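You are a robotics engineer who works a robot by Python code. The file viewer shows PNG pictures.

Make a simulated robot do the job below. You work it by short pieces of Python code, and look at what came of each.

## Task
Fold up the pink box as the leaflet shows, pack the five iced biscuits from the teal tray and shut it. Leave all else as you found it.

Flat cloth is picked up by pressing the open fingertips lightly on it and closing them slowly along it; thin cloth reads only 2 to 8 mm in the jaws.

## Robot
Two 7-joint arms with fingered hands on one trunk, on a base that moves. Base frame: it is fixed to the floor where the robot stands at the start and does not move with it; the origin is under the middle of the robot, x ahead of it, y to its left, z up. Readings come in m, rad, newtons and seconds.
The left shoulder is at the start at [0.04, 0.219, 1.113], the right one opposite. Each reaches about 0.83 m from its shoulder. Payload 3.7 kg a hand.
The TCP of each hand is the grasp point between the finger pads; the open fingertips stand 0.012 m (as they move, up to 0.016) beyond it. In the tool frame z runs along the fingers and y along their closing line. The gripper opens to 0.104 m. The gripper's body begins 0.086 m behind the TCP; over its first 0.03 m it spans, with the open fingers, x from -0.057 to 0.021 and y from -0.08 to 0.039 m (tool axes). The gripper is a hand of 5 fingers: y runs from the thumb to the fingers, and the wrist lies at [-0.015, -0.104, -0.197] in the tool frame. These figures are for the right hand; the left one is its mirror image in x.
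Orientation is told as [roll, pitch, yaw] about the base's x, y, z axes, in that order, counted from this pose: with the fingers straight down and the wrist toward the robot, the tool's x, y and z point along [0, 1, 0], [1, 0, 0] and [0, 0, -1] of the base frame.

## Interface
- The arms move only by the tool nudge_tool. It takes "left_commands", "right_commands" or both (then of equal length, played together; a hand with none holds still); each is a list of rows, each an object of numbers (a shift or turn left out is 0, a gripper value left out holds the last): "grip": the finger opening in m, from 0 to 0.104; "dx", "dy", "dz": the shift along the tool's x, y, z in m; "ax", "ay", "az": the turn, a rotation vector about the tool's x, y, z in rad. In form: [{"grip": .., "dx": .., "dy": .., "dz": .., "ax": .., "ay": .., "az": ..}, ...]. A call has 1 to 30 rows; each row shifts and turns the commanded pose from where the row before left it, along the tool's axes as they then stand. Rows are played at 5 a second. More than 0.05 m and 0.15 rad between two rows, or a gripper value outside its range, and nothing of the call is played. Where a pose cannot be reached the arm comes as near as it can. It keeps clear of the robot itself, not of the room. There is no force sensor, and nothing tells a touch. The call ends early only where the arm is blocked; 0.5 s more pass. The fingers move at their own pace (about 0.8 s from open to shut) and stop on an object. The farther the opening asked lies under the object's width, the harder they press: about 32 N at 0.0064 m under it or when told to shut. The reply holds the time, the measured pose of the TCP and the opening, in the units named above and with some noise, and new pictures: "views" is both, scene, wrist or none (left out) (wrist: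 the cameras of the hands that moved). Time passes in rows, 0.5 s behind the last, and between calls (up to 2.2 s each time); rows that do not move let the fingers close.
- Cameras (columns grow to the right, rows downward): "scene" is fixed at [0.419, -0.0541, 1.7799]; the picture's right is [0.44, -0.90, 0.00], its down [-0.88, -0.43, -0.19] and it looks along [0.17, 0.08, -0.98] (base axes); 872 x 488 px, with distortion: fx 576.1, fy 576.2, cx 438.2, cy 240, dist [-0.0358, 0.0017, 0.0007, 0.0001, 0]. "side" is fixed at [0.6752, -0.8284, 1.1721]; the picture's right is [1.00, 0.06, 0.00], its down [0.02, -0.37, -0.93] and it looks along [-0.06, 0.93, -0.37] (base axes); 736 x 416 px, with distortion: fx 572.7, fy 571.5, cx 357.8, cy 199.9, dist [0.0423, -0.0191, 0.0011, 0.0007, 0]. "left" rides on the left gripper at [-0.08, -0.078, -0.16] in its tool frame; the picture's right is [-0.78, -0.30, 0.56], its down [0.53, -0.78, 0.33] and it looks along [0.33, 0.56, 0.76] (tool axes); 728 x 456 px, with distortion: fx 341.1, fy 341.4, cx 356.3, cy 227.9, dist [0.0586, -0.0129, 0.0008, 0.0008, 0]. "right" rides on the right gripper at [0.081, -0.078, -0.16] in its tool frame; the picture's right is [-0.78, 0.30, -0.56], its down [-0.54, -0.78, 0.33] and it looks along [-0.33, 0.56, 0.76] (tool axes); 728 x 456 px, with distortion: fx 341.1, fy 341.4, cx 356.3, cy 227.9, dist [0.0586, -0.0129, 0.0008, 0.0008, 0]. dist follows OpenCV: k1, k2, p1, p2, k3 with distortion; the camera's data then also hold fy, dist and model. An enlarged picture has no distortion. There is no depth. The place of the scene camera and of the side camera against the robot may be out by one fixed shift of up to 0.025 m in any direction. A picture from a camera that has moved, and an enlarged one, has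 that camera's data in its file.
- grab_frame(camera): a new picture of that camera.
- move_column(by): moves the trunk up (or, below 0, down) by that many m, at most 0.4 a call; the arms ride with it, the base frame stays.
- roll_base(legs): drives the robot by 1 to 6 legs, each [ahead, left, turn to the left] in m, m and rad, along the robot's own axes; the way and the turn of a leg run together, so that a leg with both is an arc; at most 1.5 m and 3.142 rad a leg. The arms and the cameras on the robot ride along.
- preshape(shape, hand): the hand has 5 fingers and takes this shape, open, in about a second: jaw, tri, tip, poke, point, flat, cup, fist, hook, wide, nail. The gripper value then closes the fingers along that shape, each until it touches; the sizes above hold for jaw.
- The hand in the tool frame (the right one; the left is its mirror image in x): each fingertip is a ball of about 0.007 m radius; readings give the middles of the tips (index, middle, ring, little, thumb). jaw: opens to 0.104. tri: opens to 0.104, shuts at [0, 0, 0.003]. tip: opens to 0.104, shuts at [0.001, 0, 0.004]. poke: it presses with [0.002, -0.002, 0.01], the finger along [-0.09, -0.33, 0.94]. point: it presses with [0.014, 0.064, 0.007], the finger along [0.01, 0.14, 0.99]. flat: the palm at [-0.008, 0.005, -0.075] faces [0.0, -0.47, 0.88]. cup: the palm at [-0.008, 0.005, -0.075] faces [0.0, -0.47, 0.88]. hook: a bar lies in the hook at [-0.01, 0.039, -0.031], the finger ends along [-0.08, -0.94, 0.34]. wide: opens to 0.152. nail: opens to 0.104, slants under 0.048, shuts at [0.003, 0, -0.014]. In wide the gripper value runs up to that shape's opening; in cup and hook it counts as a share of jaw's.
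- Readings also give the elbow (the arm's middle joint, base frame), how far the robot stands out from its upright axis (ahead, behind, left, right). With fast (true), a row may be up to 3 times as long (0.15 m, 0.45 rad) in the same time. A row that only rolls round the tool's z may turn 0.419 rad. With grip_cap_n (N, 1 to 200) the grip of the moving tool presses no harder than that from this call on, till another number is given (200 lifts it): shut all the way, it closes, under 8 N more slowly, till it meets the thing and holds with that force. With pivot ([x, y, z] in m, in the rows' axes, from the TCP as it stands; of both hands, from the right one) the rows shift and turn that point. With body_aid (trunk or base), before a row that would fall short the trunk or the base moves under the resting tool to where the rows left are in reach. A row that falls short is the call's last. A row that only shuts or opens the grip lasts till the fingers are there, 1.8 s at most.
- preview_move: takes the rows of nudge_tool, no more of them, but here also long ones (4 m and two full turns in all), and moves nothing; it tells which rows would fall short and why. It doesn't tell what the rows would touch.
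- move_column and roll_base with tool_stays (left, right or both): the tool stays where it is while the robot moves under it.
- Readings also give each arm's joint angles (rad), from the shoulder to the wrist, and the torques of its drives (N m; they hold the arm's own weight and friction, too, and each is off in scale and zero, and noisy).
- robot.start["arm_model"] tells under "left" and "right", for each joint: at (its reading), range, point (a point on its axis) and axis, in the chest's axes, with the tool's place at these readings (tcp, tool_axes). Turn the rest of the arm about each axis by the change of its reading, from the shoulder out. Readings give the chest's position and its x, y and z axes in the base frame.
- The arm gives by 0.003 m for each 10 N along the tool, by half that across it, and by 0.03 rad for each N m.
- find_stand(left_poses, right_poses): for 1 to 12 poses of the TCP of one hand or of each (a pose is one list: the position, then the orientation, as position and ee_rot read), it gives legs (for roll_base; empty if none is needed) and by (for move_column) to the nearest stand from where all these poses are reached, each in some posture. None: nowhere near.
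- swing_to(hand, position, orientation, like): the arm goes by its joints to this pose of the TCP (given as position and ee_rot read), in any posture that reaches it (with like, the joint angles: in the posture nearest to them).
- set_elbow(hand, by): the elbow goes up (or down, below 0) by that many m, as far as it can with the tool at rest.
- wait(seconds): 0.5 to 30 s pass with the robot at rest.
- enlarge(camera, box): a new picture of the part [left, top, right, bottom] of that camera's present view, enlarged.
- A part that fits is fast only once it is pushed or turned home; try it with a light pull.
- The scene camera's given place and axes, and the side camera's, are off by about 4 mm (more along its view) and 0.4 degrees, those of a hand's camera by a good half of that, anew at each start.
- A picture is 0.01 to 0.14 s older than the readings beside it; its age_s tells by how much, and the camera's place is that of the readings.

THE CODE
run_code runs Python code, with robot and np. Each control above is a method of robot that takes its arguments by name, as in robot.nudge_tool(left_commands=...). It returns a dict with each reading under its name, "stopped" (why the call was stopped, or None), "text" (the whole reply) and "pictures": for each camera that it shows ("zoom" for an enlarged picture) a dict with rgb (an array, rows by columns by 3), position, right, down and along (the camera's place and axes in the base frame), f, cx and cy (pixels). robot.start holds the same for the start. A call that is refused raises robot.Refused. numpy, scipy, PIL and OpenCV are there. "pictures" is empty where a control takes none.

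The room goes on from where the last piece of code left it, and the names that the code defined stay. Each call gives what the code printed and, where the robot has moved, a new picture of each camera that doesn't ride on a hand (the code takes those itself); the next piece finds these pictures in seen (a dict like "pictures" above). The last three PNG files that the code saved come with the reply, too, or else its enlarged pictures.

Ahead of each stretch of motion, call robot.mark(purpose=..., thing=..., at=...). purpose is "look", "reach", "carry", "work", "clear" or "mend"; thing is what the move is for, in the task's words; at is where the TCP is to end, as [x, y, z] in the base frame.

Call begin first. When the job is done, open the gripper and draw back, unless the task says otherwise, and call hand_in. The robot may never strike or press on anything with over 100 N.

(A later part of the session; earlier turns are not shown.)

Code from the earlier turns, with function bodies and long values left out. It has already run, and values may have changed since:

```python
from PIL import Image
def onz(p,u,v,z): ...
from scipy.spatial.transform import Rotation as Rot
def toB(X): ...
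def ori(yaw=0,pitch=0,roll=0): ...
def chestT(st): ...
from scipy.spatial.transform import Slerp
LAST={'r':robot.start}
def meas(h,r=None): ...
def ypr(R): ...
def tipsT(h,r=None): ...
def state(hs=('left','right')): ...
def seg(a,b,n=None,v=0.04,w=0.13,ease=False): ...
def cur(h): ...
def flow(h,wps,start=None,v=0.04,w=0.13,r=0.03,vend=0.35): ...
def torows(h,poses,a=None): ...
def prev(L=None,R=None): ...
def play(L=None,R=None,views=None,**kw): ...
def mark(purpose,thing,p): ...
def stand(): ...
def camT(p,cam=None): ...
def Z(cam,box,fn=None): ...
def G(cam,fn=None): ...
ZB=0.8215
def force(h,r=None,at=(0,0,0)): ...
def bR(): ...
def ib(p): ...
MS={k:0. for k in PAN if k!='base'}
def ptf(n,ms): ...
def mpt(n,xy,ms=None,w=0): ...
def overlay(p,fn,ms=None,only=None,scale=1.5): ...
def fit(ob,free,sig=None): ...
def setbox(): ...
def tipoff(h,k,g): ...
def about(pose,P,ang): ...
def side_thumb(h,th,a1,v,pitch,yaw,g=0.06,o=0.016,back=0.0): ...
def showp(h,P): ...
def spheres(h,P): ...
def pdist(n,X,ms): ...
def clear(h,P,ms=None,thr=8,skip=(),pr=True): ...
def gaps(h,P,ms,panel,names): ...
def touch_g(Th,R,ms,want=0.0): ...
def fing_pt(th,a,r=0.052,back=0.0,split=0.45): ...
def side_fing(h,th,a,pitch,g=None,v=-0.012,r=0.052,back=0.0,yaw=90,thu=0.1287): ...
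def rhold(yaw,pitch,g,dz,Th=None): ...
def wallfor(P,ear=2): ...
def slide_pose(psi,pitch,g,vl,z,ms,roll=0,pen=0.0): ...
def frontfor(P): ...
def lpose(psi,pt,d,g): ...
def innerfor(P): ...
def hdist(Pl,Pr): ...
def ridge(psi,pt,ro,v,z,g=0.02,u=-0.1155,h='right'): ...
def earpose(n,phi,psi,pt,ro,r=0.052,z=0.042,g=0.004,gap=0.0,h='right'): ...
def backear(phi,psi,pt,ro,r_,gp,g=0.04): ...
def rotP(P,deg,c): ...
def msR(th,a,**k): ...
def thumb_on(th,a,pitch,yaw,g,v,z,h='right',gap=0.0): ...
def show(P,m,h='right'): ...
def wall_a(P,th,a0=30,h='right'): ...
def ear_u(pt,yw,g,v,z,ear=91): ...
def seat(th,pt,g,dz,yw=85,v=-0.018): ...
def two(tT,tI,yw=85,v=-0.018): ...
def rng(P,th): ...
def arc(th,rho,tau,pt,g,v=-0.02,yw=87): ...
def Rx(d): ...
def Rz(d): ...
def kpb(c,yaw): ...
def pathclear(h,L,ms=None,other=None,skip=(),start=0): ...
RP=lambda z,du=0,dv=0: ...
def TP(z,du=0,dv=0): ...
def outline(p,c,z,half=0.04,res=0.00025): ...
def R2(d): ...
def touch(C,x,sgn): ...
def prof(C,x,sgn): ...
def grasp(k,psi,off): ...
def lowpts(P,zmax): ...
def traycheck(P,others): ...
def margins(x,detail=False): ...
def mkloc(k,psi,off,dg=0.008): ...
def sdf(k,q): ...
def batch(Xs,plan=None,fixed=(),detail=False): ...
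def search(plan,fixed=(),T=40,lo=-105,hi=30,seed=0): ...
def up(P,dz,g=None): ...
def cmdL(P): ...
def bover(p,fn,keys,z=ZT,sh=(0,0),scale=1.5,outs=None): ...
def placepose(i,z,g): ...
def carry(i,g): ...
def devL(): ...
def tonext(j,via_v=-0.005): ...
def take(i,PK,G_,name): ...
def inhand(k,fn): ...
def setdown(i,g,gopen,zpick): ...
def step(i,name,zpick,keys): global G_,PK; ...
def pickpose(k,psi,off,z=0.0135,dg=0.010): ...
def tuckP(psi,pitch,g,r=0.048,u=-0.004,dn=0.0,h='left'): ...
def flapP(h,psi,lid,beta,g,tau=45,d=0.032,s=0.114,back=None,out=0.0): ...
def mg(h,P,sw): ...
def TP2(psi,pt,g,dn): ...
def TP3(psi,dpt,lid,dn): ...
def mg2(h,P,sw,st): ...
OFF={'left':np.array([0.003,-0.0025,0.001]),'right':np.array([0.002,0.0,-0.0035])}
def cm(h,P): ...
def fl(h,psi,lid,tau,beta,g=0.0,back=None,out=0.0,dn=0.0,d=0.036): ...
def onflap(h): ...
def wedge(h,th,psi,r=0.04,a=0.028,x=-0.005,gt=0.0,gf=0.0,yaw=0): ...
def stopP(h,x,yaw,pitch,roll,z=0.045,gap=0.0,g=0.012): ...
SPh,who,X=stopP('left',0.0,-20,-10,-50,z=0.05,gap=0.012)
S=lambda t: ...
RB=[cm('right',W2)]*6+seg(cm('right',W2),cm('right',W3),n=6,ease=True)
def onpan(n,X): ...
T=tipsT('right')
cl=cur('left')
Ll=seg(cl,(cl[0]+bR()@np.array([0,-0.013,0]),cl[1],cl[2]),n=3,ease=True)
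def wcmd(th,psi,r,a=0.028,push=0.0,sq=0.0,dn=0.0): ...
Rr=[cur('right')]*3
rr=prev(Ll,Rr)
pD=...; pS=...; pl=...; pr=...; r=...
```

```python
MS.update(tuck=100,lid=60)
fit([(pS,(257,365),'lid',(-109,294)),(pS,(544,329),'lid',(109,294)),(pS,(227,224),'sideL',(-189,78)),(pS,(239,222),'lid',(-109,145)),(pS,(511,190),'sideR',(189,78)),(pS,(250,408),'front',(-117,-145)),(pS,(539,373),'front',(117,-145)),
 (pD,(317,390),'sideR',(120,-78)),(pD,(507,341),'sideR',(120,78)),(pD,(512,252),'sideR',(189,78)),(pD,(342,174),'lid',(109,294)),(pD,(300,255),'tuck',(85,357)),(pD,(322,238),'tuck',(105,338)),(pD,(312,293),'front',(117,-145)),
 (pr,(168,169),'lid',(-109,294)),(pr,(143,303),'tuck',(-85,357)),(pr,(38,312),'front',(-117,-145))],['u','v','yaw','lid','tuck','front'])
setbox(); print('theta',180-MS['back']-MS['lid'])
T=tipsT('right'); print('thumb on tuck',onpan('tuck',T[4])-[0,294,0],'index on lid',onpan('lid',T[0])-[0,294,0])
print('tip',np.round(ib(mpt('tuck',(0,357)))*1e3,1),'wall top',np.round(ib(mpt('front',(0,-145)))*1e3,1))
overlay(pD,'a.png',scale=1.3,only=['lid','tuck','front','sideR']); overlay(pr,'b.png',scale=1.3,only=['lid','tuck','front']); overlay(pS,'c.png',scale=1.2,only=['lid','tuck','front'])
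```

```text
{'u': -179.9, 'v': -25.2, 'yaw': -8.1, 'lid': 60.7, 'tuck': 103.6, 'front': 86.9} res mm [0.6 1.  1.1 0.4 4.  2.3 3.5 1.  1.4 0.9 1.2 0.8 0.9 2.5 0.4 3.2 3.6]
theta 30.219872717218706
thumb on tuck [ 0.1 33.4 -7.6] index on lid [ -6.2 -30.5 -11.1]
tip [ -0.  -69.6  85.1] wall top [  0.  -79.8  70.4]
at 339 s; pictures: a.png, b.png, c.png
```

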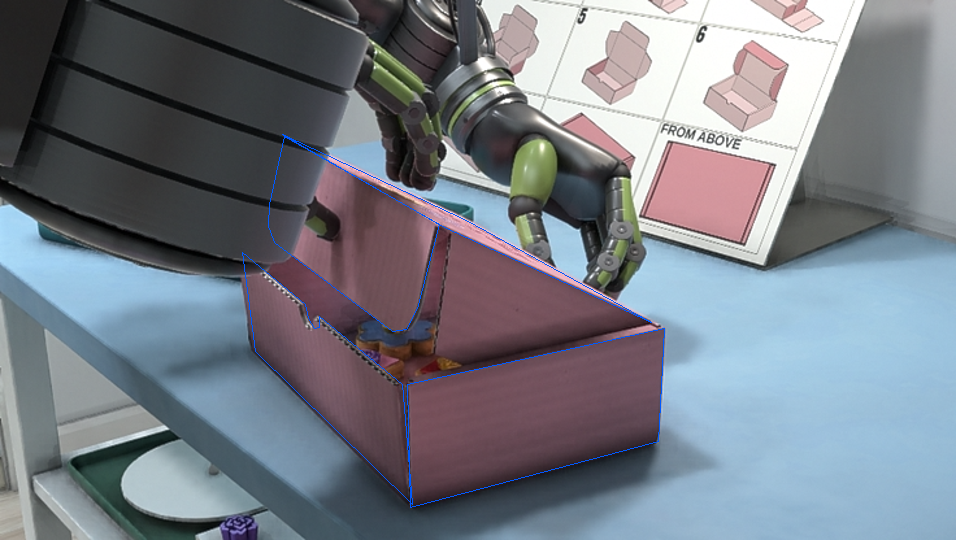

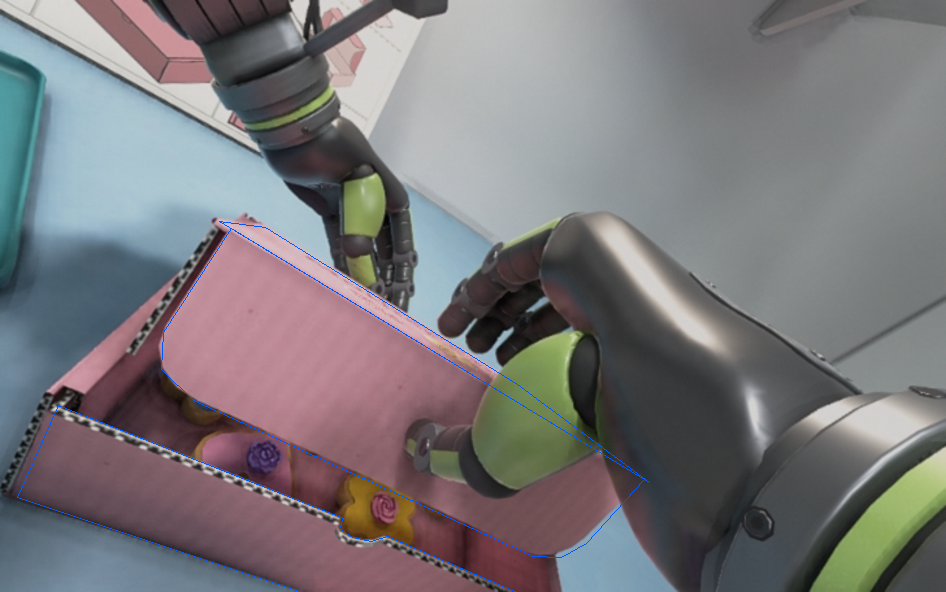

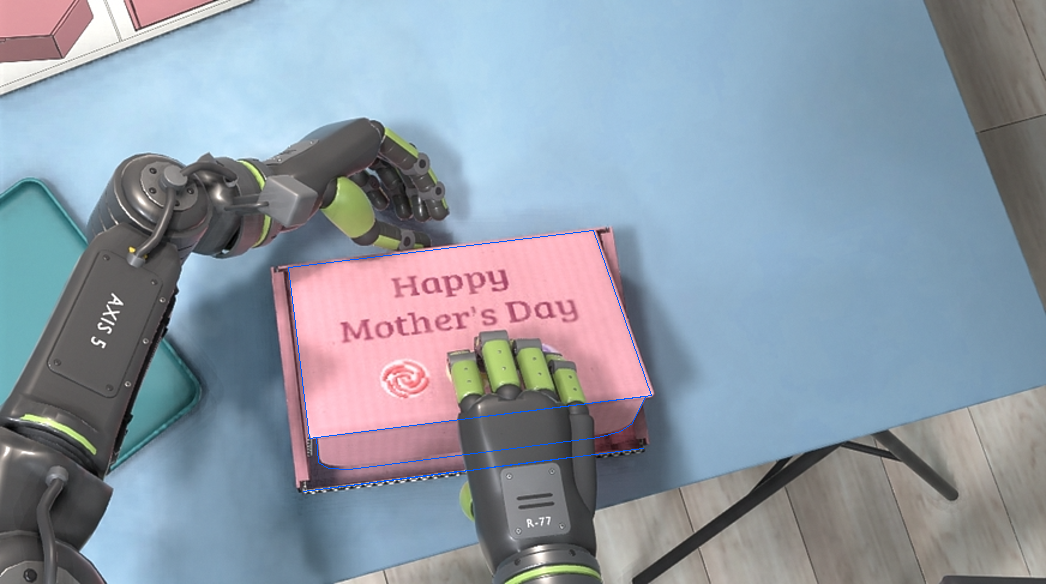

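```python
H=mpt('lid',(0,145)); ax=bR()@np.array([1.,0,0]); c=cur('right')
def rotH(P,deg,turn=1.0):
    Q=Rot.from_rotvec(ax*np.radians(deg)).as_matrix(); return (H+Q@(P[0]-H),Q@P[1],P[2])
Rr=[rotH(c,d) for d in (1.5,4.5,8,11,13)]
rr=prev(None,Rr)
if 'every row' in rr['text']:
    mark('work','lid of the pink box',Rr[-1][0])
    r=play(None,Rr,views='wrist')
    state(); print(force('left'),force('right'))
    pS=Z('scene',[340,100,720,360],'a.png'); pD=Z('side',[220,60,480,290],'b.png')
    pr=camT(r['pictures']['right'],'right'); Image.fromarray(pr['rgb']).save('c.png')
```

```text
every row is in reach
right fingertips at the last pose, as now bent (base frame): [[0.547, -0.091, 0.937], [0.557, -0.105, 0.938], [0.564, -0.121, 0.94], [0.567, -0.137, 0.951], [0.516, -0.119, 0.902]]
t 340.8 stopped None base [-0.2505 -0.5479] hd -15.6 chest z 1.2118
left p [-0.1708  0.0744  0.8715] ypr [-27.3 -10.1 -49.9] dev mm [-0.2 -1.2  1. ] deg 0.41 grip 0.0118 jaw
   q [1.384, 0.354, -2.185, 0.667, 0.11, 0.787, 2.576] tq [16.84, -0.27, 2.37, -0.09, 0.42, 1.3, -0.05] elb [-0.4617 -0.1374  1.1439]
   tips [[-6.2, 13.0, 4.2], [11.7, 12.9, 4.1], [27.1, 13.3, -0.3], [42.8, 16.2, -11.7], [-0.6, -14.0, 3.4]]
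right p [-0.1876 -0.0806  0.9242] ypr [-8.2 40.6  0.3] dev mm [ 1.2 -3.6 -1.8] deg 0.61 grip 0.0383 jaw
   q [1.066, 0.197, -1.812, 1.902, -0.358, -1.644, 1.726] tq [12.84, -0.39, 5.48, 0.83, -1.21, -0.11, 0.09] elb [ 0.0825 -0.3202  1.0589]
   tips [[6.0, 25.1, 4.2], [-11.5, 26.8, 2.5], [-27.4, 26.2, -0.8], [-42.7, 27.7, -12.1], [0.2, -26.0, 3.6]]
[ 0.9  5.  -0.2] [-0.1 -7.4  2.9]
at 341 s; pictures: scene, side, a.png, b.png, c.png
```

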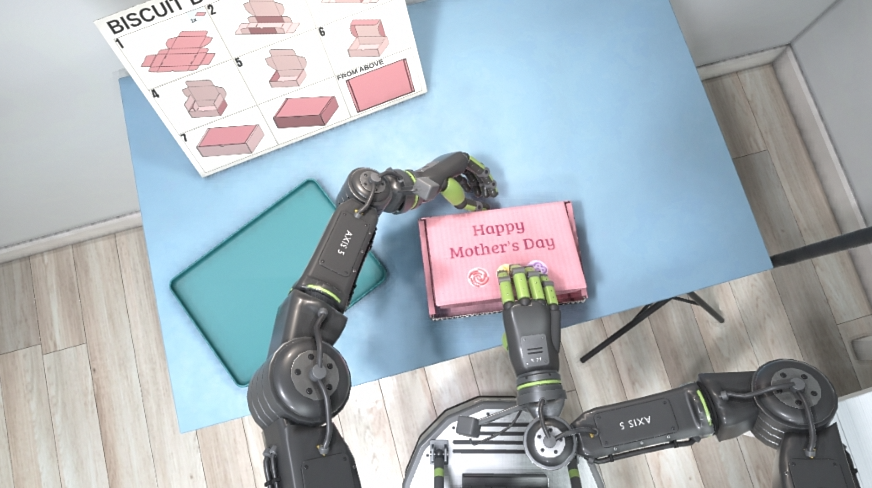

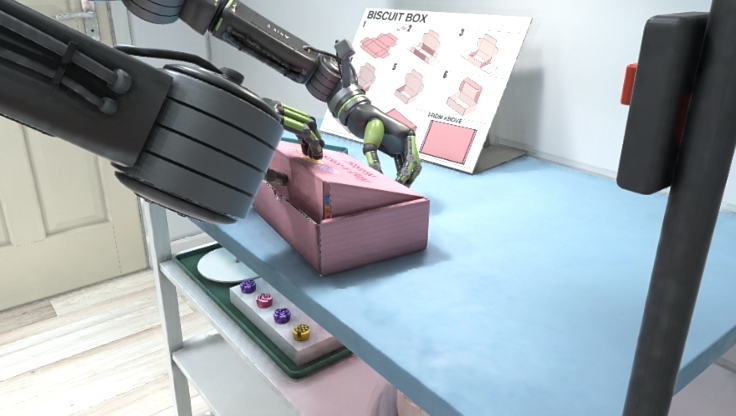

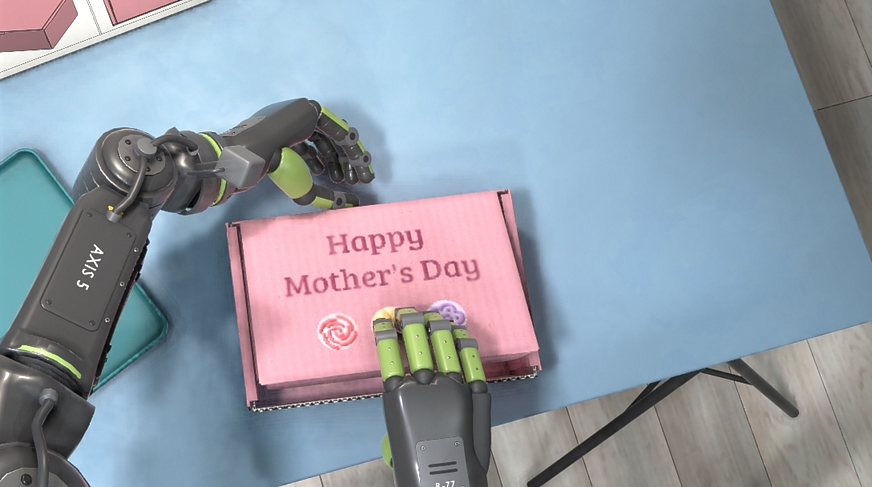

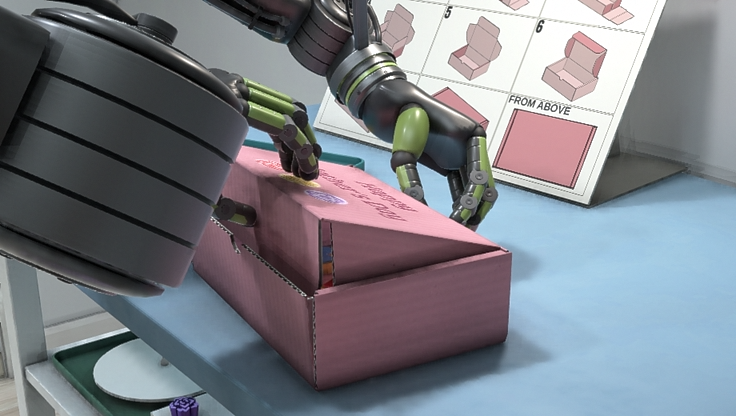

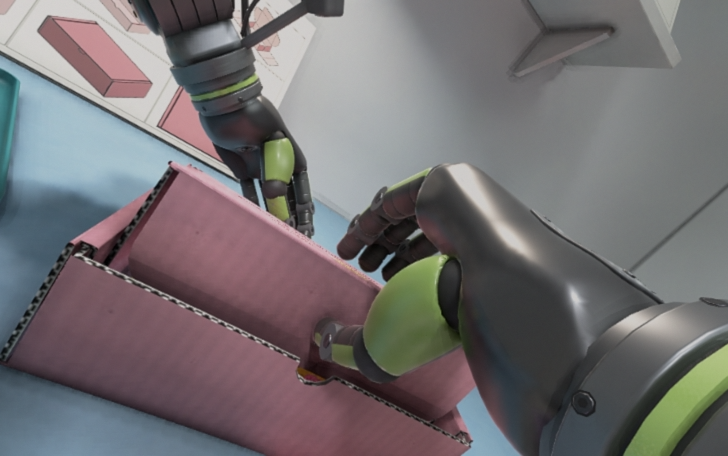

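```python
def lidP(th,pitch,g,a=0.029,dn=0.0,gap=0.0):
    ms=dict(MS); ms.update(lid=180-ms['back']-th,tuck=np.interp(th,[0,17],[89,97]))
    F=mpt('lid',(-6,294-a*1e3),ms,w=-(8.0+gap*1e3)); R=bR()@ori(0,pitch)
    return (F-R@tipoff('right','index',g)-np.array([0,0,dn]),R,g),ms
KS=[(17.5,39,0.044,0),(17,36,0.054,0),(15,33,0.06,0.0005),(12,30,0.06,0.001),(8.5,27,0.06,0.0015),(5,25,0.06,0.002),(2,24,0.06,0.002),(0,24,0.06,0.002),(-0.8,24,0.06,0.002)]
Rr=[]
for k in KS:
    P,ms=lidP(k[0],k[1],k[2],dn=k[3]); print(k,np.round(ib(P[0]),3),end=''); clear('right',P,ms,thr=10); Rr.append(cm('right',P))
print(np.round(ib(cur('right')[0]),3))
rr=prev(None,Rr)
if 'every row' in rr['text']:
    mark('work','lid of the pink box',Rr[-1][0])
    r=play(None,Rr,views='wrist')
    state(); print(force('left'),force('right')); print(np.round([ib(t) for t in tipsT('right')],4))
    pS=Z('scene',[340,100,720,360],'a.png'); pD=Z('side',[220,60,480,290],'b.png')
    pr=camT(r['pictures']['right'],'right'); Image.fromarray(pr['rgb']).save('c.png')
```

```text
(17.5, 39, 0.044, 0) [-0.    -0.06   0.099]    front:thumb1 6, lid:indexTip -1, tuck:thumb1 0
(17, 36, 0.054, 0) [-0.    -0.065  0.096]    front:thumb1 8, lid:indexTip -1, tuck:thumb1 10
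(15, 33, 0.06, 0.0005) [-0.    -0.07   0.092]    lid:indexTip -1
(12, 30, 0.06, 0.001) [-0.    -0.073  0.087]    lid:indexTip -1
(8.5, 27, 0.06, 0.0015) [-0.    -0.075  0.081]    lid:indexTip -2
(5, 25, 0.06, 0.002) [ 0.    -0.077  0.075]    lid:middleTip -2
(2, 24, 0.06, 0.002) [ 0.    -0.078  0.069]    lid:indexTip -2
(0, 24, 0.06, 0.002) [ 0.    -0.079  0.065]    lid:indexTip -2
(-0.8, 24, 0.06, 0.002) [ 0.    -0.079  0.063]    lid:indexTip -2
[-0.002 -0.053  0.105]
every row is in reach
right fingertips at the last pose, as now bent (base frame): [[0.528, -0.103, 0.891], [0.538, -0.117, 0.892], [0.546, -0.132, 0.895], [0.552, -0.146, 0.906], [0.492, -0.133, 0.871]]
t 343.1 stopped None base [-0.2505 -0.5479] hd -15.6 chest z 1.2116
left p [-0.1696  0.0723  0.8726] ypr [-27.4 -10.1 -50. ] dev mm [ 1.  -3.3  2.1] deg 0.29 grip 0.0124 jaw
   q [1.388, 0.361, -2.185, 0.686, 0.11, 0.777, 2.574] tq [17.95, 0.52, 2.74, -1.8, 0.65, 0.25, -0.03] elb [-0.4666 -0.1378  1.1454]
   tips [[-6.2, 13.0, 4.2], [11.7, 12.9, 4.1], [27.1, 13.3, -0.3], [42.8, 16.2, -11.7], [-0.6, -14.0, 3.4]]
right p [-0.1904 -0.103   0.8861] ypr [-8.3 24.   0. ] dev mm [ 2.6 -1.  -0.7] deg 0.23 grip 0.0608 jaw
   q [1.047, 0.213, -1.726, 1.918, -0.066, -1.597, 1.651] tq [10.4, -1.15, 4.1, 3.02, -0.15, -0.04, 0.03] elb [ 0.0866 -0.3228  1.0511]
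   tips [[5.3, 36.9, 4.0], [-10.7, 38.0, 3.3], [-27.4, 37.6, 0.6], [-42.6, 40.1, -11.8], [-0.7, -37.8, 3.2]]
[-0.1  0.2  0.4] [0.3 1.  4.2]
[[-0.0046 -0.0432  0.076 ]
 [ 0.0114 -0.0425  0.077 ]
 [ 0.0281 -0.044   0.0793]
 [ 0.0433 -0.0469  0.0917]
 [ 0.0011 -0.1118  0.0463]]
at 343 s; pictures: scene, side, a.png, b.png, c.png
```

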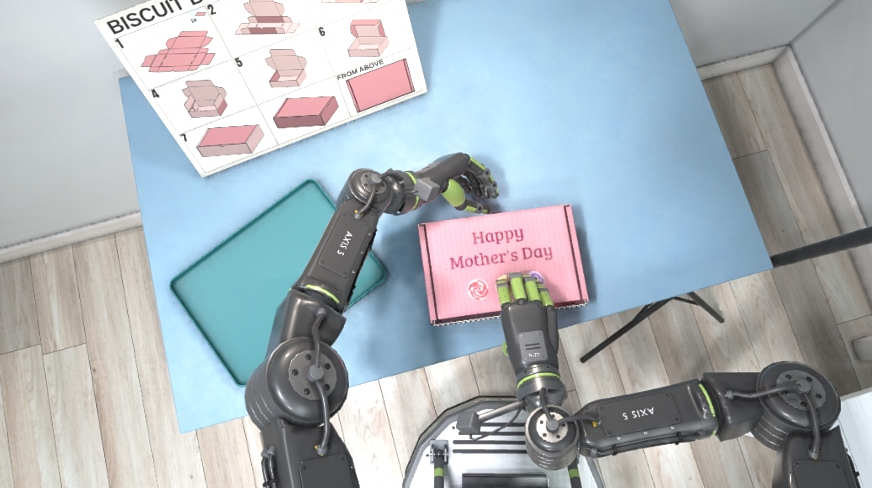

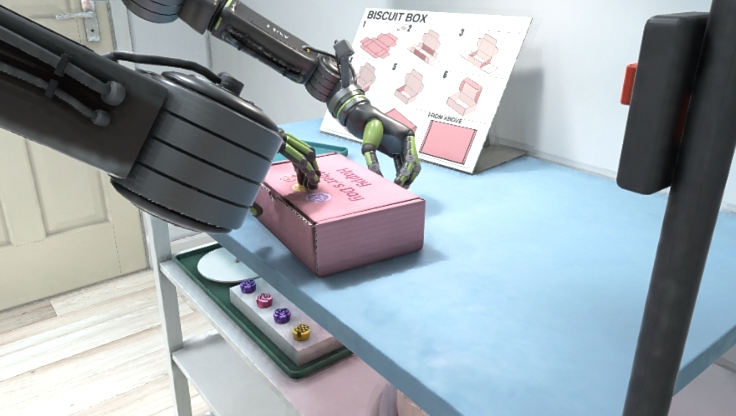

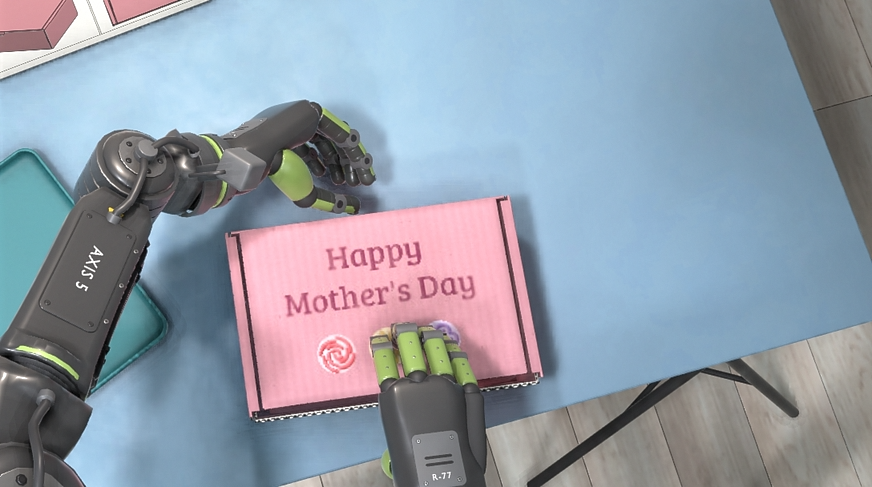

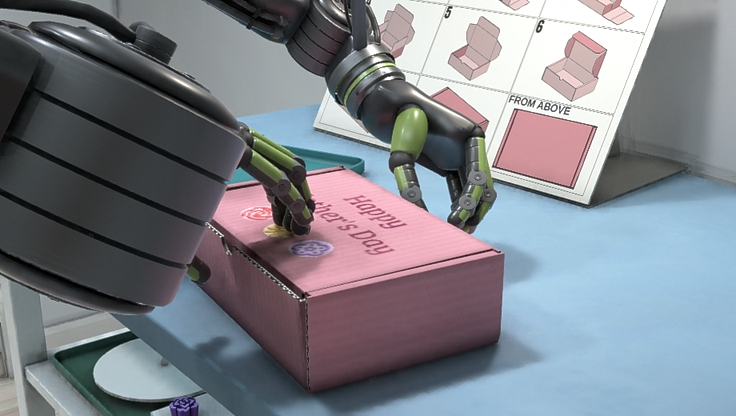

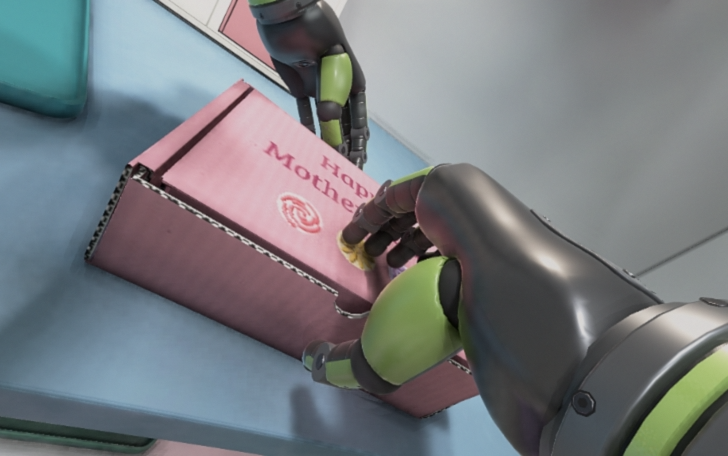

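```python
pC=Z('side',[290,185,370,240],'a.png'); pC2=Z('side',[380,175,440,215],'b.png')
MS.update(lid=91,tuck=89)
fit([(pS,(226,234),'sideL',(-189,78)),(pS,(239,232),'lid',(-109,145)),(pS,(509,196),'sideR',(189,78)),(pS,(252,417),'front',(-117,-145)),(pS,(539,379),'front',(117,-145)),
 (pD,(310,393),'sideR',(120,-78)),(pD,(499,340),'sideR',(120,78)),(pD,(504,253),'sideR',(189,78)),(pD,(305,291),'lid',(109,294),-1.5),(pr,(163,177),'lid',(-109,294),-1.5),(pr,(133,175),'front',(-117,-145))],['u','v','yaw','lid'])
setbox(); print('theta',180-MS['back']-MS['lid'])
```

```text
{'u': -181.0, 'v': -32.1, 'yaw': -7.5, 'lid': 91.8} res mm [1.6 0.6 2.2 2.9 2.  1.2 0.4 0.4 1.1 0.  0.9]
theta -0.8481824245160254
at 343 s; pictures: a.png, b.png
```

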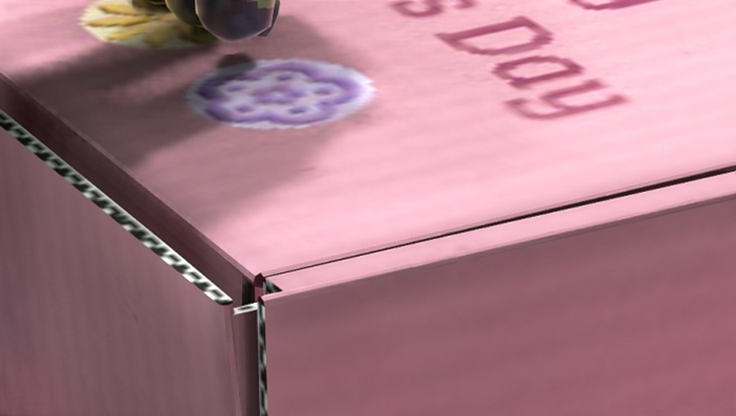

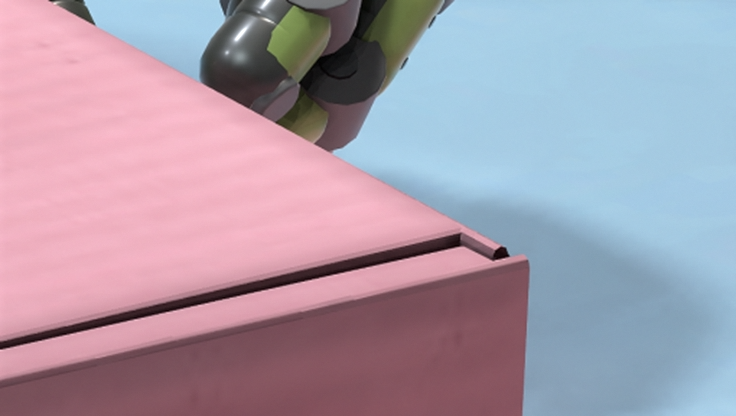

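```python
pE=Z('scene',[60,0,480,200],'a.png'); pF=Z('side',[310,0,560,190],'b.png'); pG=Z('side',[440,120,540,185],'c.png')
print(LAST['r']['text'])
print(robot.start.keys()); print(robot.start['pictures'].keys())
```

```text
time_s: 343.1
left_position: [0.6569, -0.0219, 0.8726]
left_ee_rot: [-0.88, 0.113, 0.105]
left_grip_width: 0.0124
left_shape: jaw
left_fingertips: [[-0.0062, 0.013, 0.0042], [0.0117, 0.0129, 0.0041], [0.0271, 0.0133, -0.0003], [0.0428, 0.0162, -0.0117], [-0.0006, -0.014, 0.0034]]
left_joint angles: [1.388, 0.361, -2.185, 0.686, 0.11, 0.777, 2.574]
left_joint torques: [17.95, 0.52, 2.74, -1.8, 0.65, 0.25, -0.03]
left_elbow: [0.3033, 0.0635, 1.1454]
right_position: [0.5112, -0.1216, 0.8861]
right_ee_rot: [0.0, -0.419, 0.573]
right_grip_width: 0.0608
right_shape: jaw
right_fingertips: [[0.0053, 0.0369, 0.004], [-0.0107, 0.038, 0.0033], [-0.0274, 0.0376, 0.0006], [-0.0426, 0.0401, -0.0118], [-0.0007, -0.0378, 0.0032]]
right_joint angles: [1.047, 0.213, -1.726, 1.918, -0.066, -1.597, 1.651]
right_joint torques: [10.4, -1.15, 4.1, 3.02, -0.15, -0.04, 0.03]
right_elbow: [0.5279, -0.4748, 1.0511]
right joints allow a turn about the tool's z of: [0.873, -1.92]
trunk travel left (down, up): [-0.449, 0.022]
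robot x, y, heading: [0.1366, -0.369, 0.446]
stands out: [0.692, 0.306, 0.389, 0.325]
chest position: [0.1381, -0.3661, 1.2116]
chest axes: [[0.9029, 0.4298, -0.0031], [-0.4298, 0.9029, -0.0009], [0.0024, 0.0021, 1.0]]
dict_keys(['stopped', 'text', 'time_s', 'left_position', 'left_ee_rot', 'left_grip_width', 'left_shape', 'left_fingertips', 'left_joint angles', 'left_joint torques', 'left_elbow', 'right_position', 'right_ee_rot', 'right_grip_width', 'right_shape', 'right_fingertips', 'right_joint angles', 'right_joint torques', 'right_elbow', 'trunk travel left (down, up)', 'robot x, y, heading', 'stands out', 'chest position', 'chest axes', 'pictures', 'arm_model'])
dict_keys(['scene', 'right', 'left', 'side'])
at 343 s; pictures: a.png, b.png, c.png
```

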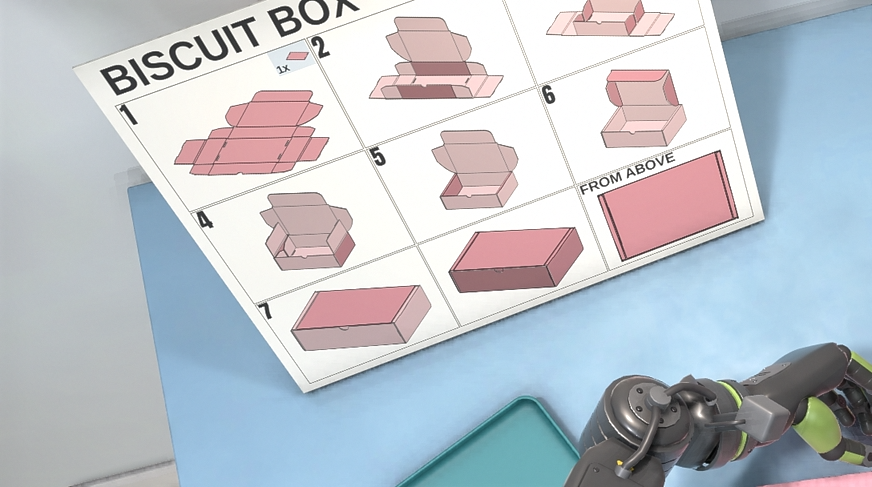

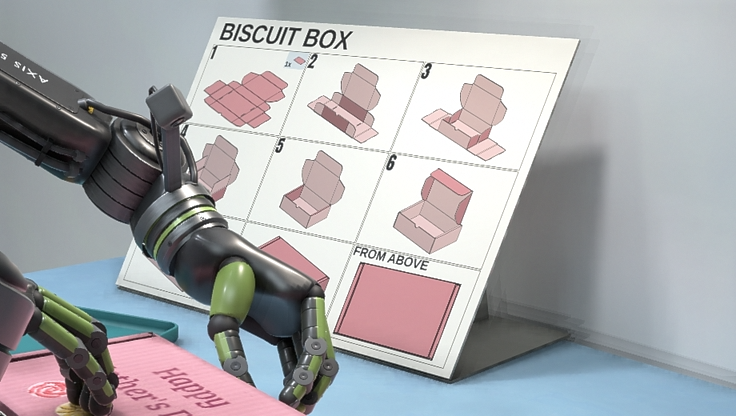

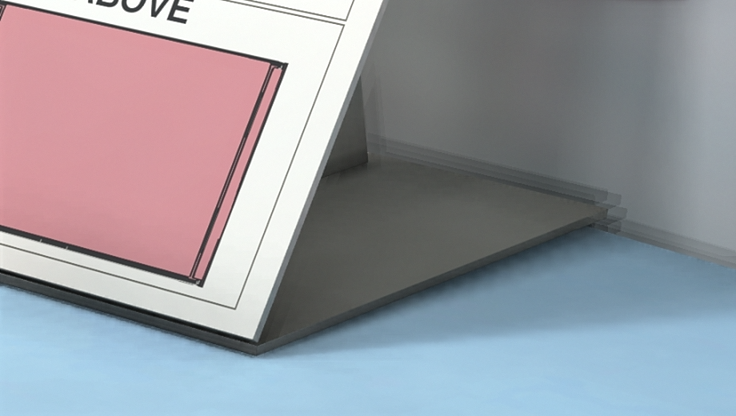

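```python
def ray(p,px):
    d=p['along']+(px[0]-p['cx'])/p['f']*p['right']+(px[1]-p['cy'])/p['f']*p['down']; return d/np.linalg.norm(d)
def tri2(obs):
    A=np.zeros((3,3)); b=np.zeros(3)
    for p,px in obs:
        d=ray(p,px); M=np.eye(3)-np.outer(d,d); A+=M; b+=M@p['position']
    return np.linalg.solve(A,b)
TL=tri2([(pE,(73,68)),(pF,(218,17))]); BR=tri2([(pE,(764,219)),(pF,(450,378))]); BL=tri2([(pE,(305,392)),(pF,(117,284))])
print('TL',np.round(TL,3),'BR',np.round(BR,3),'BL',np.round(BL,3))
n=np.cross(BR-BL,TL-BL); n/=np.linalg.norm(n); d=ray(pF,(580,39)); TR=pF['position']+d*((BL-pF['position'])@n)/(d@n); print('TR',np.round(TR,3),'n',np.round(n,3),np.linalg.norm(BR-BL),np.linalg.norm(TL-BL))
d=ray(pG,(606,208)); print('plate rear',np.round(pG['position']+d*(ZB+0.004-pG['position'][2])/d[2],3))
d=ray(pG,(366,162)); print('strut foot',np.round(pG['position']+d*(ZB+0.004-pG['position'][2])/d[2],3))
s0=robot.start['pictures']['scene']['rgb']; s1=G('scene')['rgb']
Image.fromarray(np.vstack([s0[0:220,60:500],s1[0:220,60:500]])).resize((880,880),Image.BICUBIC).save('a.png')
t0=robot.start['pictures']['side']['rgb']; t1=G('side')['rgb']
Image.fromarray(np.vstack([t0[0:200,290:600],t1[0:200,290:600]])).resize((775,1000),Image.BICUBIC).save('b.png')
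```

```text
TL [-0.643  0.398  1.087] BR [-0.212  0.302  0.828] BL [-0.625  0.251  0.829]
TR [-0.229  0.449  1.087] n [ 0.107 -0.861  0.497] 0.4155163944790133 0.29749846958970794
plate rear [-0.237  0.492  0.826]
strut foot [-0.317  0.472  0.826]
at 343 s; pictures: a.png, b.png
```

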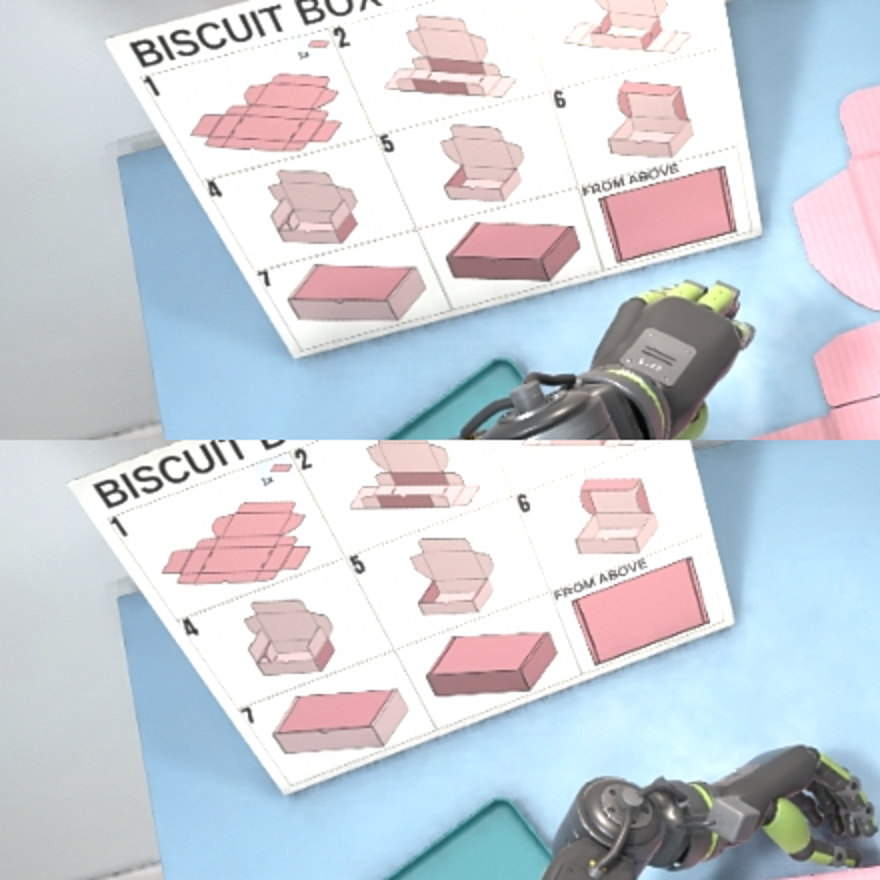

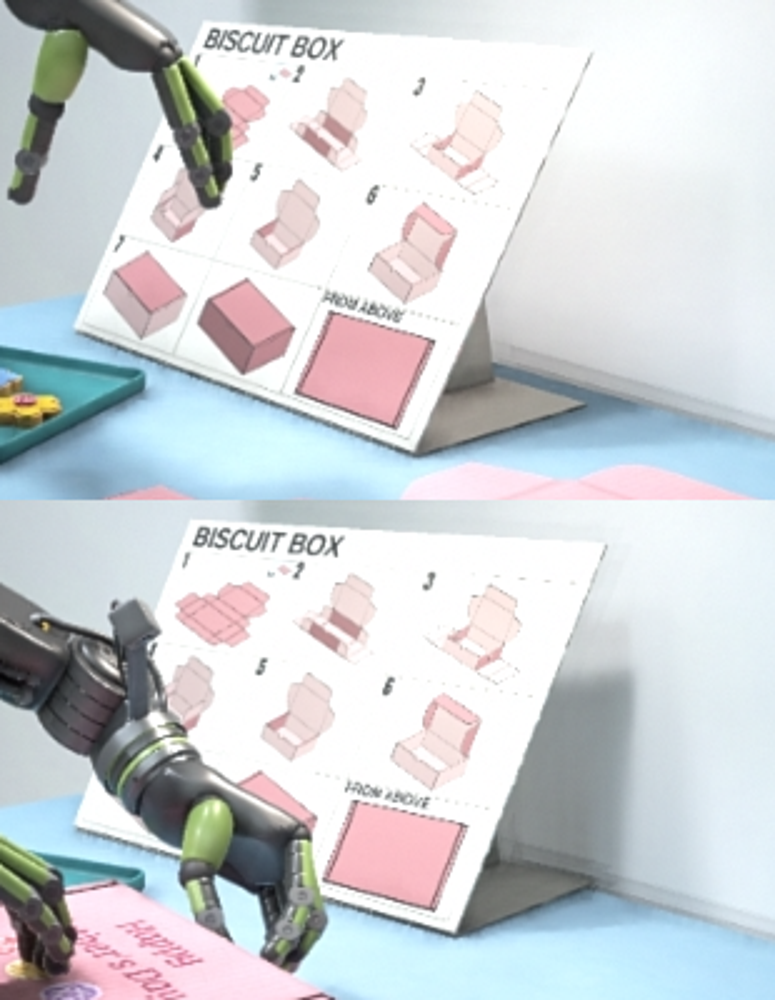

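```python
def ray(p,u,v):
    d=p['along']+(u-p['cx'])/p['f']*p['right']+(v-p['cy'])/p['f']*p['down']; return p['position'],d/np.linalg.norm(d)
e_r=(BR-BL); e_r[2]=0; e_r/=np.linalg.norm(e_r); e_b=np.array([-e_r[1],e_r[0],0]); e_u=0.5*e_b+np.array([0,0,0.866]); nL=np.cross(e_r,e_u)
def leafP(g,out=0.0,beta=22,tau=10,t=0.10,d=0.018):
    y=-nL; tt=np.radians(tau); z=-(np.cos(tt)*e_r+np.sin(tt)*e_u); b=np.radians(beta); y,z=np.cos(b)*y-np.sin(b)*z,np.sin(b)*y+np.cos(b)*z; R=np.stack([np.cross(y,z),y,z],1)
    X=BR+t*e_u-d*e_r-0.0015*nL+out*e_r; return (X-R@np.array([0,0,0.0035]),R,g)
def leafclear(P):
    nm,X,r=spheres('right',P); l=np.stack([(X-BR)@e_r,(X-BR)@e_u,(X-BR)@nL+0.0015],1)
    dd=np.sqrt(np.maximum(l[:,0],0)**2+np.maximum(np.maximum(-l[:,1],l[:,1]-0.297),0)**2+np.maximum(np.abs(l[:,2])-0.0015,0)**2)-r; i=dd.argmin(); z=X[:,2]-r-ZB-0.004; j=z.argmin()
    return 'board %s %.0f, plate %s %.0f'%(nm[i],dd[i]*1e3,nm[j],z[j]*1e3)
for beta in (15,22,28):
  for tau in (0,15):
    P=leafP(0.0,beta=beta,tau=tau); w=P[0]+P[1]@np.array([-0.015,-0.104,-0.197])
    print(beta,tau,np.round(P[0],3),'wrist',np.round(w,3),leafclear(P),'|',leafclear(leafP(0.05,beta=beta,tau=tau)))
    for s_ in [(-0.25,-0.475,20,1.212),(-0.25,-0.475,35,1.212),(-0.25,-0.475,20,1.08)]:
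        Rc,tc=chestT(s_); sh=tc+Rc@np.array(robot.start['arm_model']['right']['joints'][1]['point']) if 'joints' in robot.start['arm_model']['right'] else None
        print('     ',s_,None if sh is None else round(np.linalg.norm(w-sh),3),[mg2('right',P,sw,s_) for sw in (20,50)])
print(np.round(toB([0,0,0]),3))
```

```text
15 0 [-0.233  0.35   0.915] wrist [-0.054  0.232  0.977] board littleTip -4, plate little2 35 | board littleTip 21, plate little1 28
      (-0.25, -0.475, 20, 1.212) None ['FAR0.1[ 2.6 -0.6  0.3]', 'FAR0.1[ 2.6 -0.6  0.3]']
      (-0.25, -0.475, 35, 1.212) None ['0.5[ 1.5 -0.8  0.5]', '0.5[ 2.  -0.7  0.5]']
      (-0.25, -0.475, 20, 1.08) None ['0.4[ 1.4 -0.9  0.7]', '0.4[ 1.9 -0.8  0.7]']
15 15 [-0.233  0.351  0.915] wrist [-0.059  0.254  1.015] board thumb1 -2, plate little1 46 | board thumb1 22, plate littleTip 37
      (-0.25, -0.475, 20, 1.212) None ['FAR0.1[ 2.4 -0.7  0.3]', 'FAR0.1[ 2.4 -0.7  0.3]']
      (-0.25, -0.475, 35, 1.212) None ['0.3[ 1.3 -0.9  0.4]', '0.3[ 1.8 -0.8  0.4]']
      (-0.25, -0.475, 20, 1.08) None ['FAR0.1[ 2.3 -0.9  0.5]', 'FAR0.1[ 2.2 -0.9  0.5]']
22 0 [-0.233  0.35   0.915] wrist [-0.072  0.214  0.987] board littleTip -6, plate little2 39 | board littleTip 19, plate little1 31
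      (-0.25, -0.475, 20, 1.212) None ['FAR0.1[ 2.6 -0.6  0.3]', 'FAR0.1[ 2.6 -0.6  0.3]']
      (-0.25, -0.475, 35, 1.212) None ['0.8[ 1.2 -0.7  0.8]', '0.8[ 1.7 -0.5  0.8]']
      (-0.25, -0.475, 20, 1.08) None ['0.7[ 1.1 -0.8  1.1]', '0.7[ 1.5 -0.7  1.1]']
22 15 [-0.233  0.35   0.916] wrist [-0.075  0.233  1.02 ] board ringTip -2, plate little1 49 | board thumb1 21, plate littleTip 39
      (-0.25, -0.475, 20, 1.212) None ['FAR0.1[ 2.3 -0.6  0.4]', 'FAR0.1[ 2.3 -0.6  0.4]']
      (-0.25, -0.475, 35, 1.212) None ['0.7[ 1.1 -0.9  0.7]', '0.7[ 1.5 -0.7  0.8]']
      (-0.25, -0.475, 20, 1.08) None ['0.5[ 1.  -0.9  0.8]', '0.5[ 1.5 -0.8  0.9]']
28 0 [-0.233  0.35   0.915] wrist [-0.089  0.199  0.994] board littleTip -7, plate little2 41 | board littleTip 18, plate little1 33
      (-0.25, -0.475, 20, 1.212) None ['0.4[ 1.3 -0.6  0.7]', '0.4[ 1.8 -0.4  0.7]']
      (-0.25, -0.475, 35, 1.212) None ['0.9[ 1.  -0.7  1. ]', '0.9[ 1.3 -0.5  1.2]']
      (-0.25, -0.475, 20, 1.08) None ['0.8[ 0.9 -0.8  1.3]', '0.8[ 1.2 -0.6  1.4]']
28 15 [-0.233  0.35   0.916] wrist [-0.091  0.216  1.023] board ringTip -3, plate littleTip 50 | board index1 20, plate littleTip 41
      (-0.25, -0.475, 20, 1.212) None ['0.1[ 1.2 -0.6  0.5]', '0.1[ 1.7 -0.6  0.5]']
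      (-0.25, -0.475, 35, 1.212) None ['0.9[ 0.9 -0.8  0.9]', '0.9[ 1.2 -0.6  1.1]']
      (-0.25, -0.475, 20, 1.08) None ['0.7[ 0.8 -0.9  1. ]', '0.7[ 1.2 -0.8  1.2]']
[-0.618 -0.408  0.   ]
at 343 s; pictures: none, as the robot has not moved
```

```python
pAll=Z('scene',[0,0,872,488]); 
for z in (0.2,0.3,0.4):
    print(z,[round(float(np.linalg.norm(onz(pAll,u,v,z)[:2]-np.array(stand()[:2]))),3) for u,v in [(402,487),(412,450),(432,420),(462,402),(497,396),(530,398),(560,411),(585,440),(605,487)]])
LP=leafP(0.0,beta=25,tau=5); LH=leafP(0.055,out=0.05,beta=25,tau=5)
print(np.round(LH[0],3),np.round(ypr(LH[1])))
c=cur('right'); sl=Slerp([0,1],Rot.from_matrix([c[1],LH[1]])); S=lambda t: sl(t).as_matrix()
print('turn',np.degrees(Rot.from_matrix(c[1].T@LH[1]).magnitude()))
Rw=[(c[0]+np.array([0,0,0.055]),S(0.0),0.06),(np.array([-0.175,0.0,0.99]),S(0.4),0.055),(np.array([-0.15,0.14,0.985]),S(0.8),0.055)]
Rr=flow('right',Rw,v=0.035,w=0.12,r=0.025)
cl=cur('left')
Lw=[(cl[0]+np.array([-0.02,0.018,0.04]),cl[1],0.02),(np.array([-0.30,0.05,0.99]),ori(-20,5,-35),0.04),(np.array([-0.42,-0.09,1.03]),ori(-15,25,-20),0.06)]
Ll=flow('left',Lw,v=0.04,w=0.12,r=0.025)
print(len(Rr),len(Ll)); pathclear('right',Rr,other=Ll); pathclear('left',Ll)
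rr=prev(Ll,Rr)
```

```text
0.2 [0.263, 0.262, 0.264, 0.258, 0.253, 0.261, 0.268, 0.266, 0.274]
0.3 [0.26, 0.266, 0.272, 0.268, 0.261, 0.265, 0.265, 0.254, 0.249]
0.4 [0.259, 0.271, 0.281, 0.278, 0.27, 0.269, 0.264, 0.245, 0.228]
[-0.184  0.356  0.915] [-73. -56.  60.]
turn 86.00943384274703
13 11
0:front/thumb1 16 hands 125 | 1:front/thumb1 29 hands 122 | 2:front/thumb1 39 hands 100 | 3:lid/thumb1 50 hands 94 | 4:lid/thumb1 62 hands 108 | 5:lid/thumb1 73 hands 106 | 6:lid/ringTip 78 hands 129 | 7:lid/littleTip 75 hands 159 | 8:lid/littleTip 76 hands 196 | 9:lid/littleTip 85 hands 233 | 10:lid/thumb1 95 hands 264 | 11:lid/thumb1 104 hands 276 | 12:lid/thumb1 111 hands 285
0:back/thumb1 15 | 1:lid/thumb1 27 | 2:lid/thumb1 40 | 3:back/ringTip 57 | 4:sideL/ringTip 74 | 5:spineL/thumb1 92 | 6:spineL/thumb1 105 | 7:spineL/thumb1 119 | 8:spineL/thumb1 135 | 9:sideL/thumb1 149 | 10:sideL/thumb1 159
left hand would fall short: row 6, 7, 8, 9, 10, 11 (row 6: joint 3, 7 at its end (1 is at the shoulder); short by 0.029 m and 0.087 rad; the last pose is in reach with the trunk moved by -0.15 m; with body_aid the robot looks for a place from which the rows are in reach)
left fingertips at the last pose, as now bent (base frame): [[0.382, 0.057, 1.036], [0.374, 0.071, 1.03], [0.366, 0.086, 1.028], [0.355, 0.101, 1.034], [0.358, 0.048, 1.024]]
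right fingertips at the last pose, as now bent (base frame): [[0.755, 0.023, 0.975], [0.755, 0.013, 0.961], [0.756, 0.001, 0.949], [0.762, -0.017, 0.943], [0.686, -0.003, 0.99]]
at 343 s; pictures: scene, side, 769_zoom.png
```

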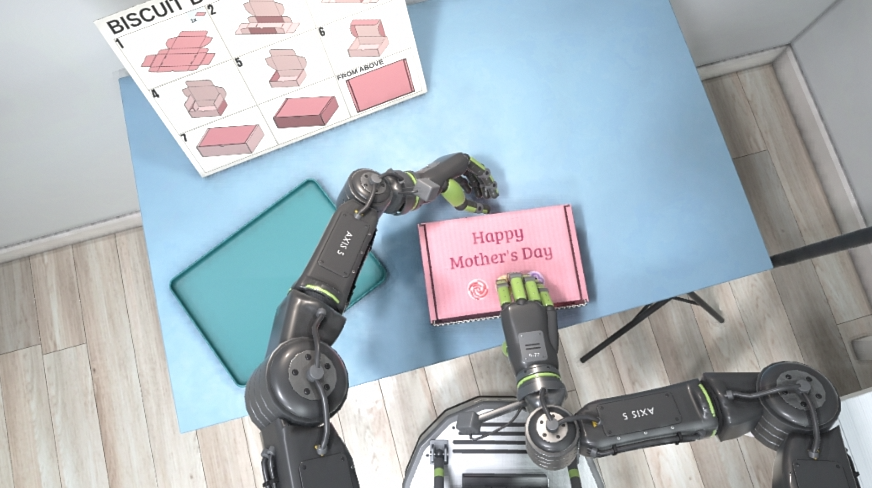

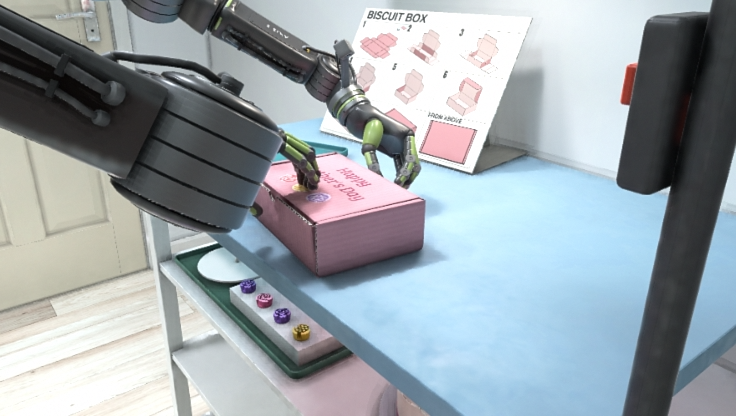

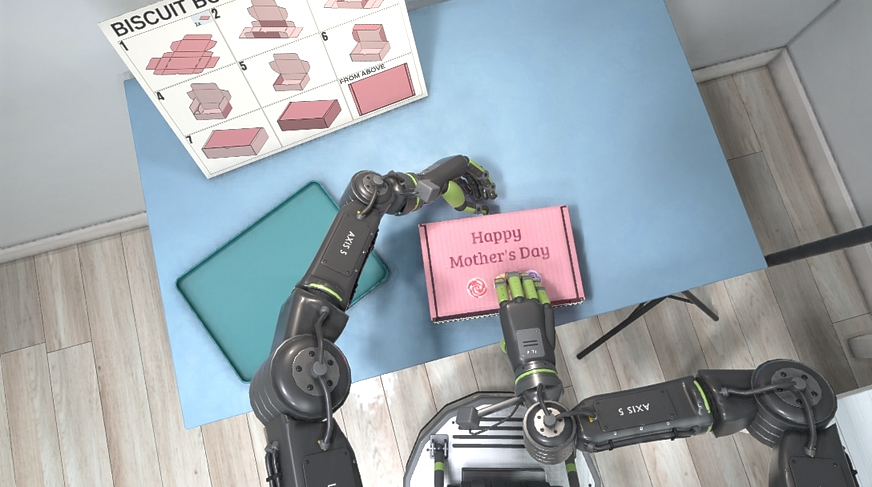

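```python
cands={'a':[(cl[0]+np.array([-0.02,0.018,0.04]),cl[1],0.02),(np.array([-0.30,0.07,0.98]),ori(-10,0,-55),0.04),(np.array([-0.38,-0.02,1.02]),ori(10,5,-60),0.06)],
       'b':[(cl[0]+np.array([-0.02,0.018,0.04]),cl[1],0.02),(np.array([-0.30,0.07,0.98]),cl[1],0.04),(np.array([-0.37,0.0,1.01]),cl[1],0.06)]}
for k,Lw in cands.items():
    Lc=flow('left',Lw,v=0.035,w=0.12,r=0.025); rr=robot.preview_move(left_commands=torows('left',Lc)); print(k,len(Lc),rr['text'].split('\n')[0])
```

```text
a 11 every row is in reach
b 10 every row is in reach
at 343 s; pictures: scene, side
```

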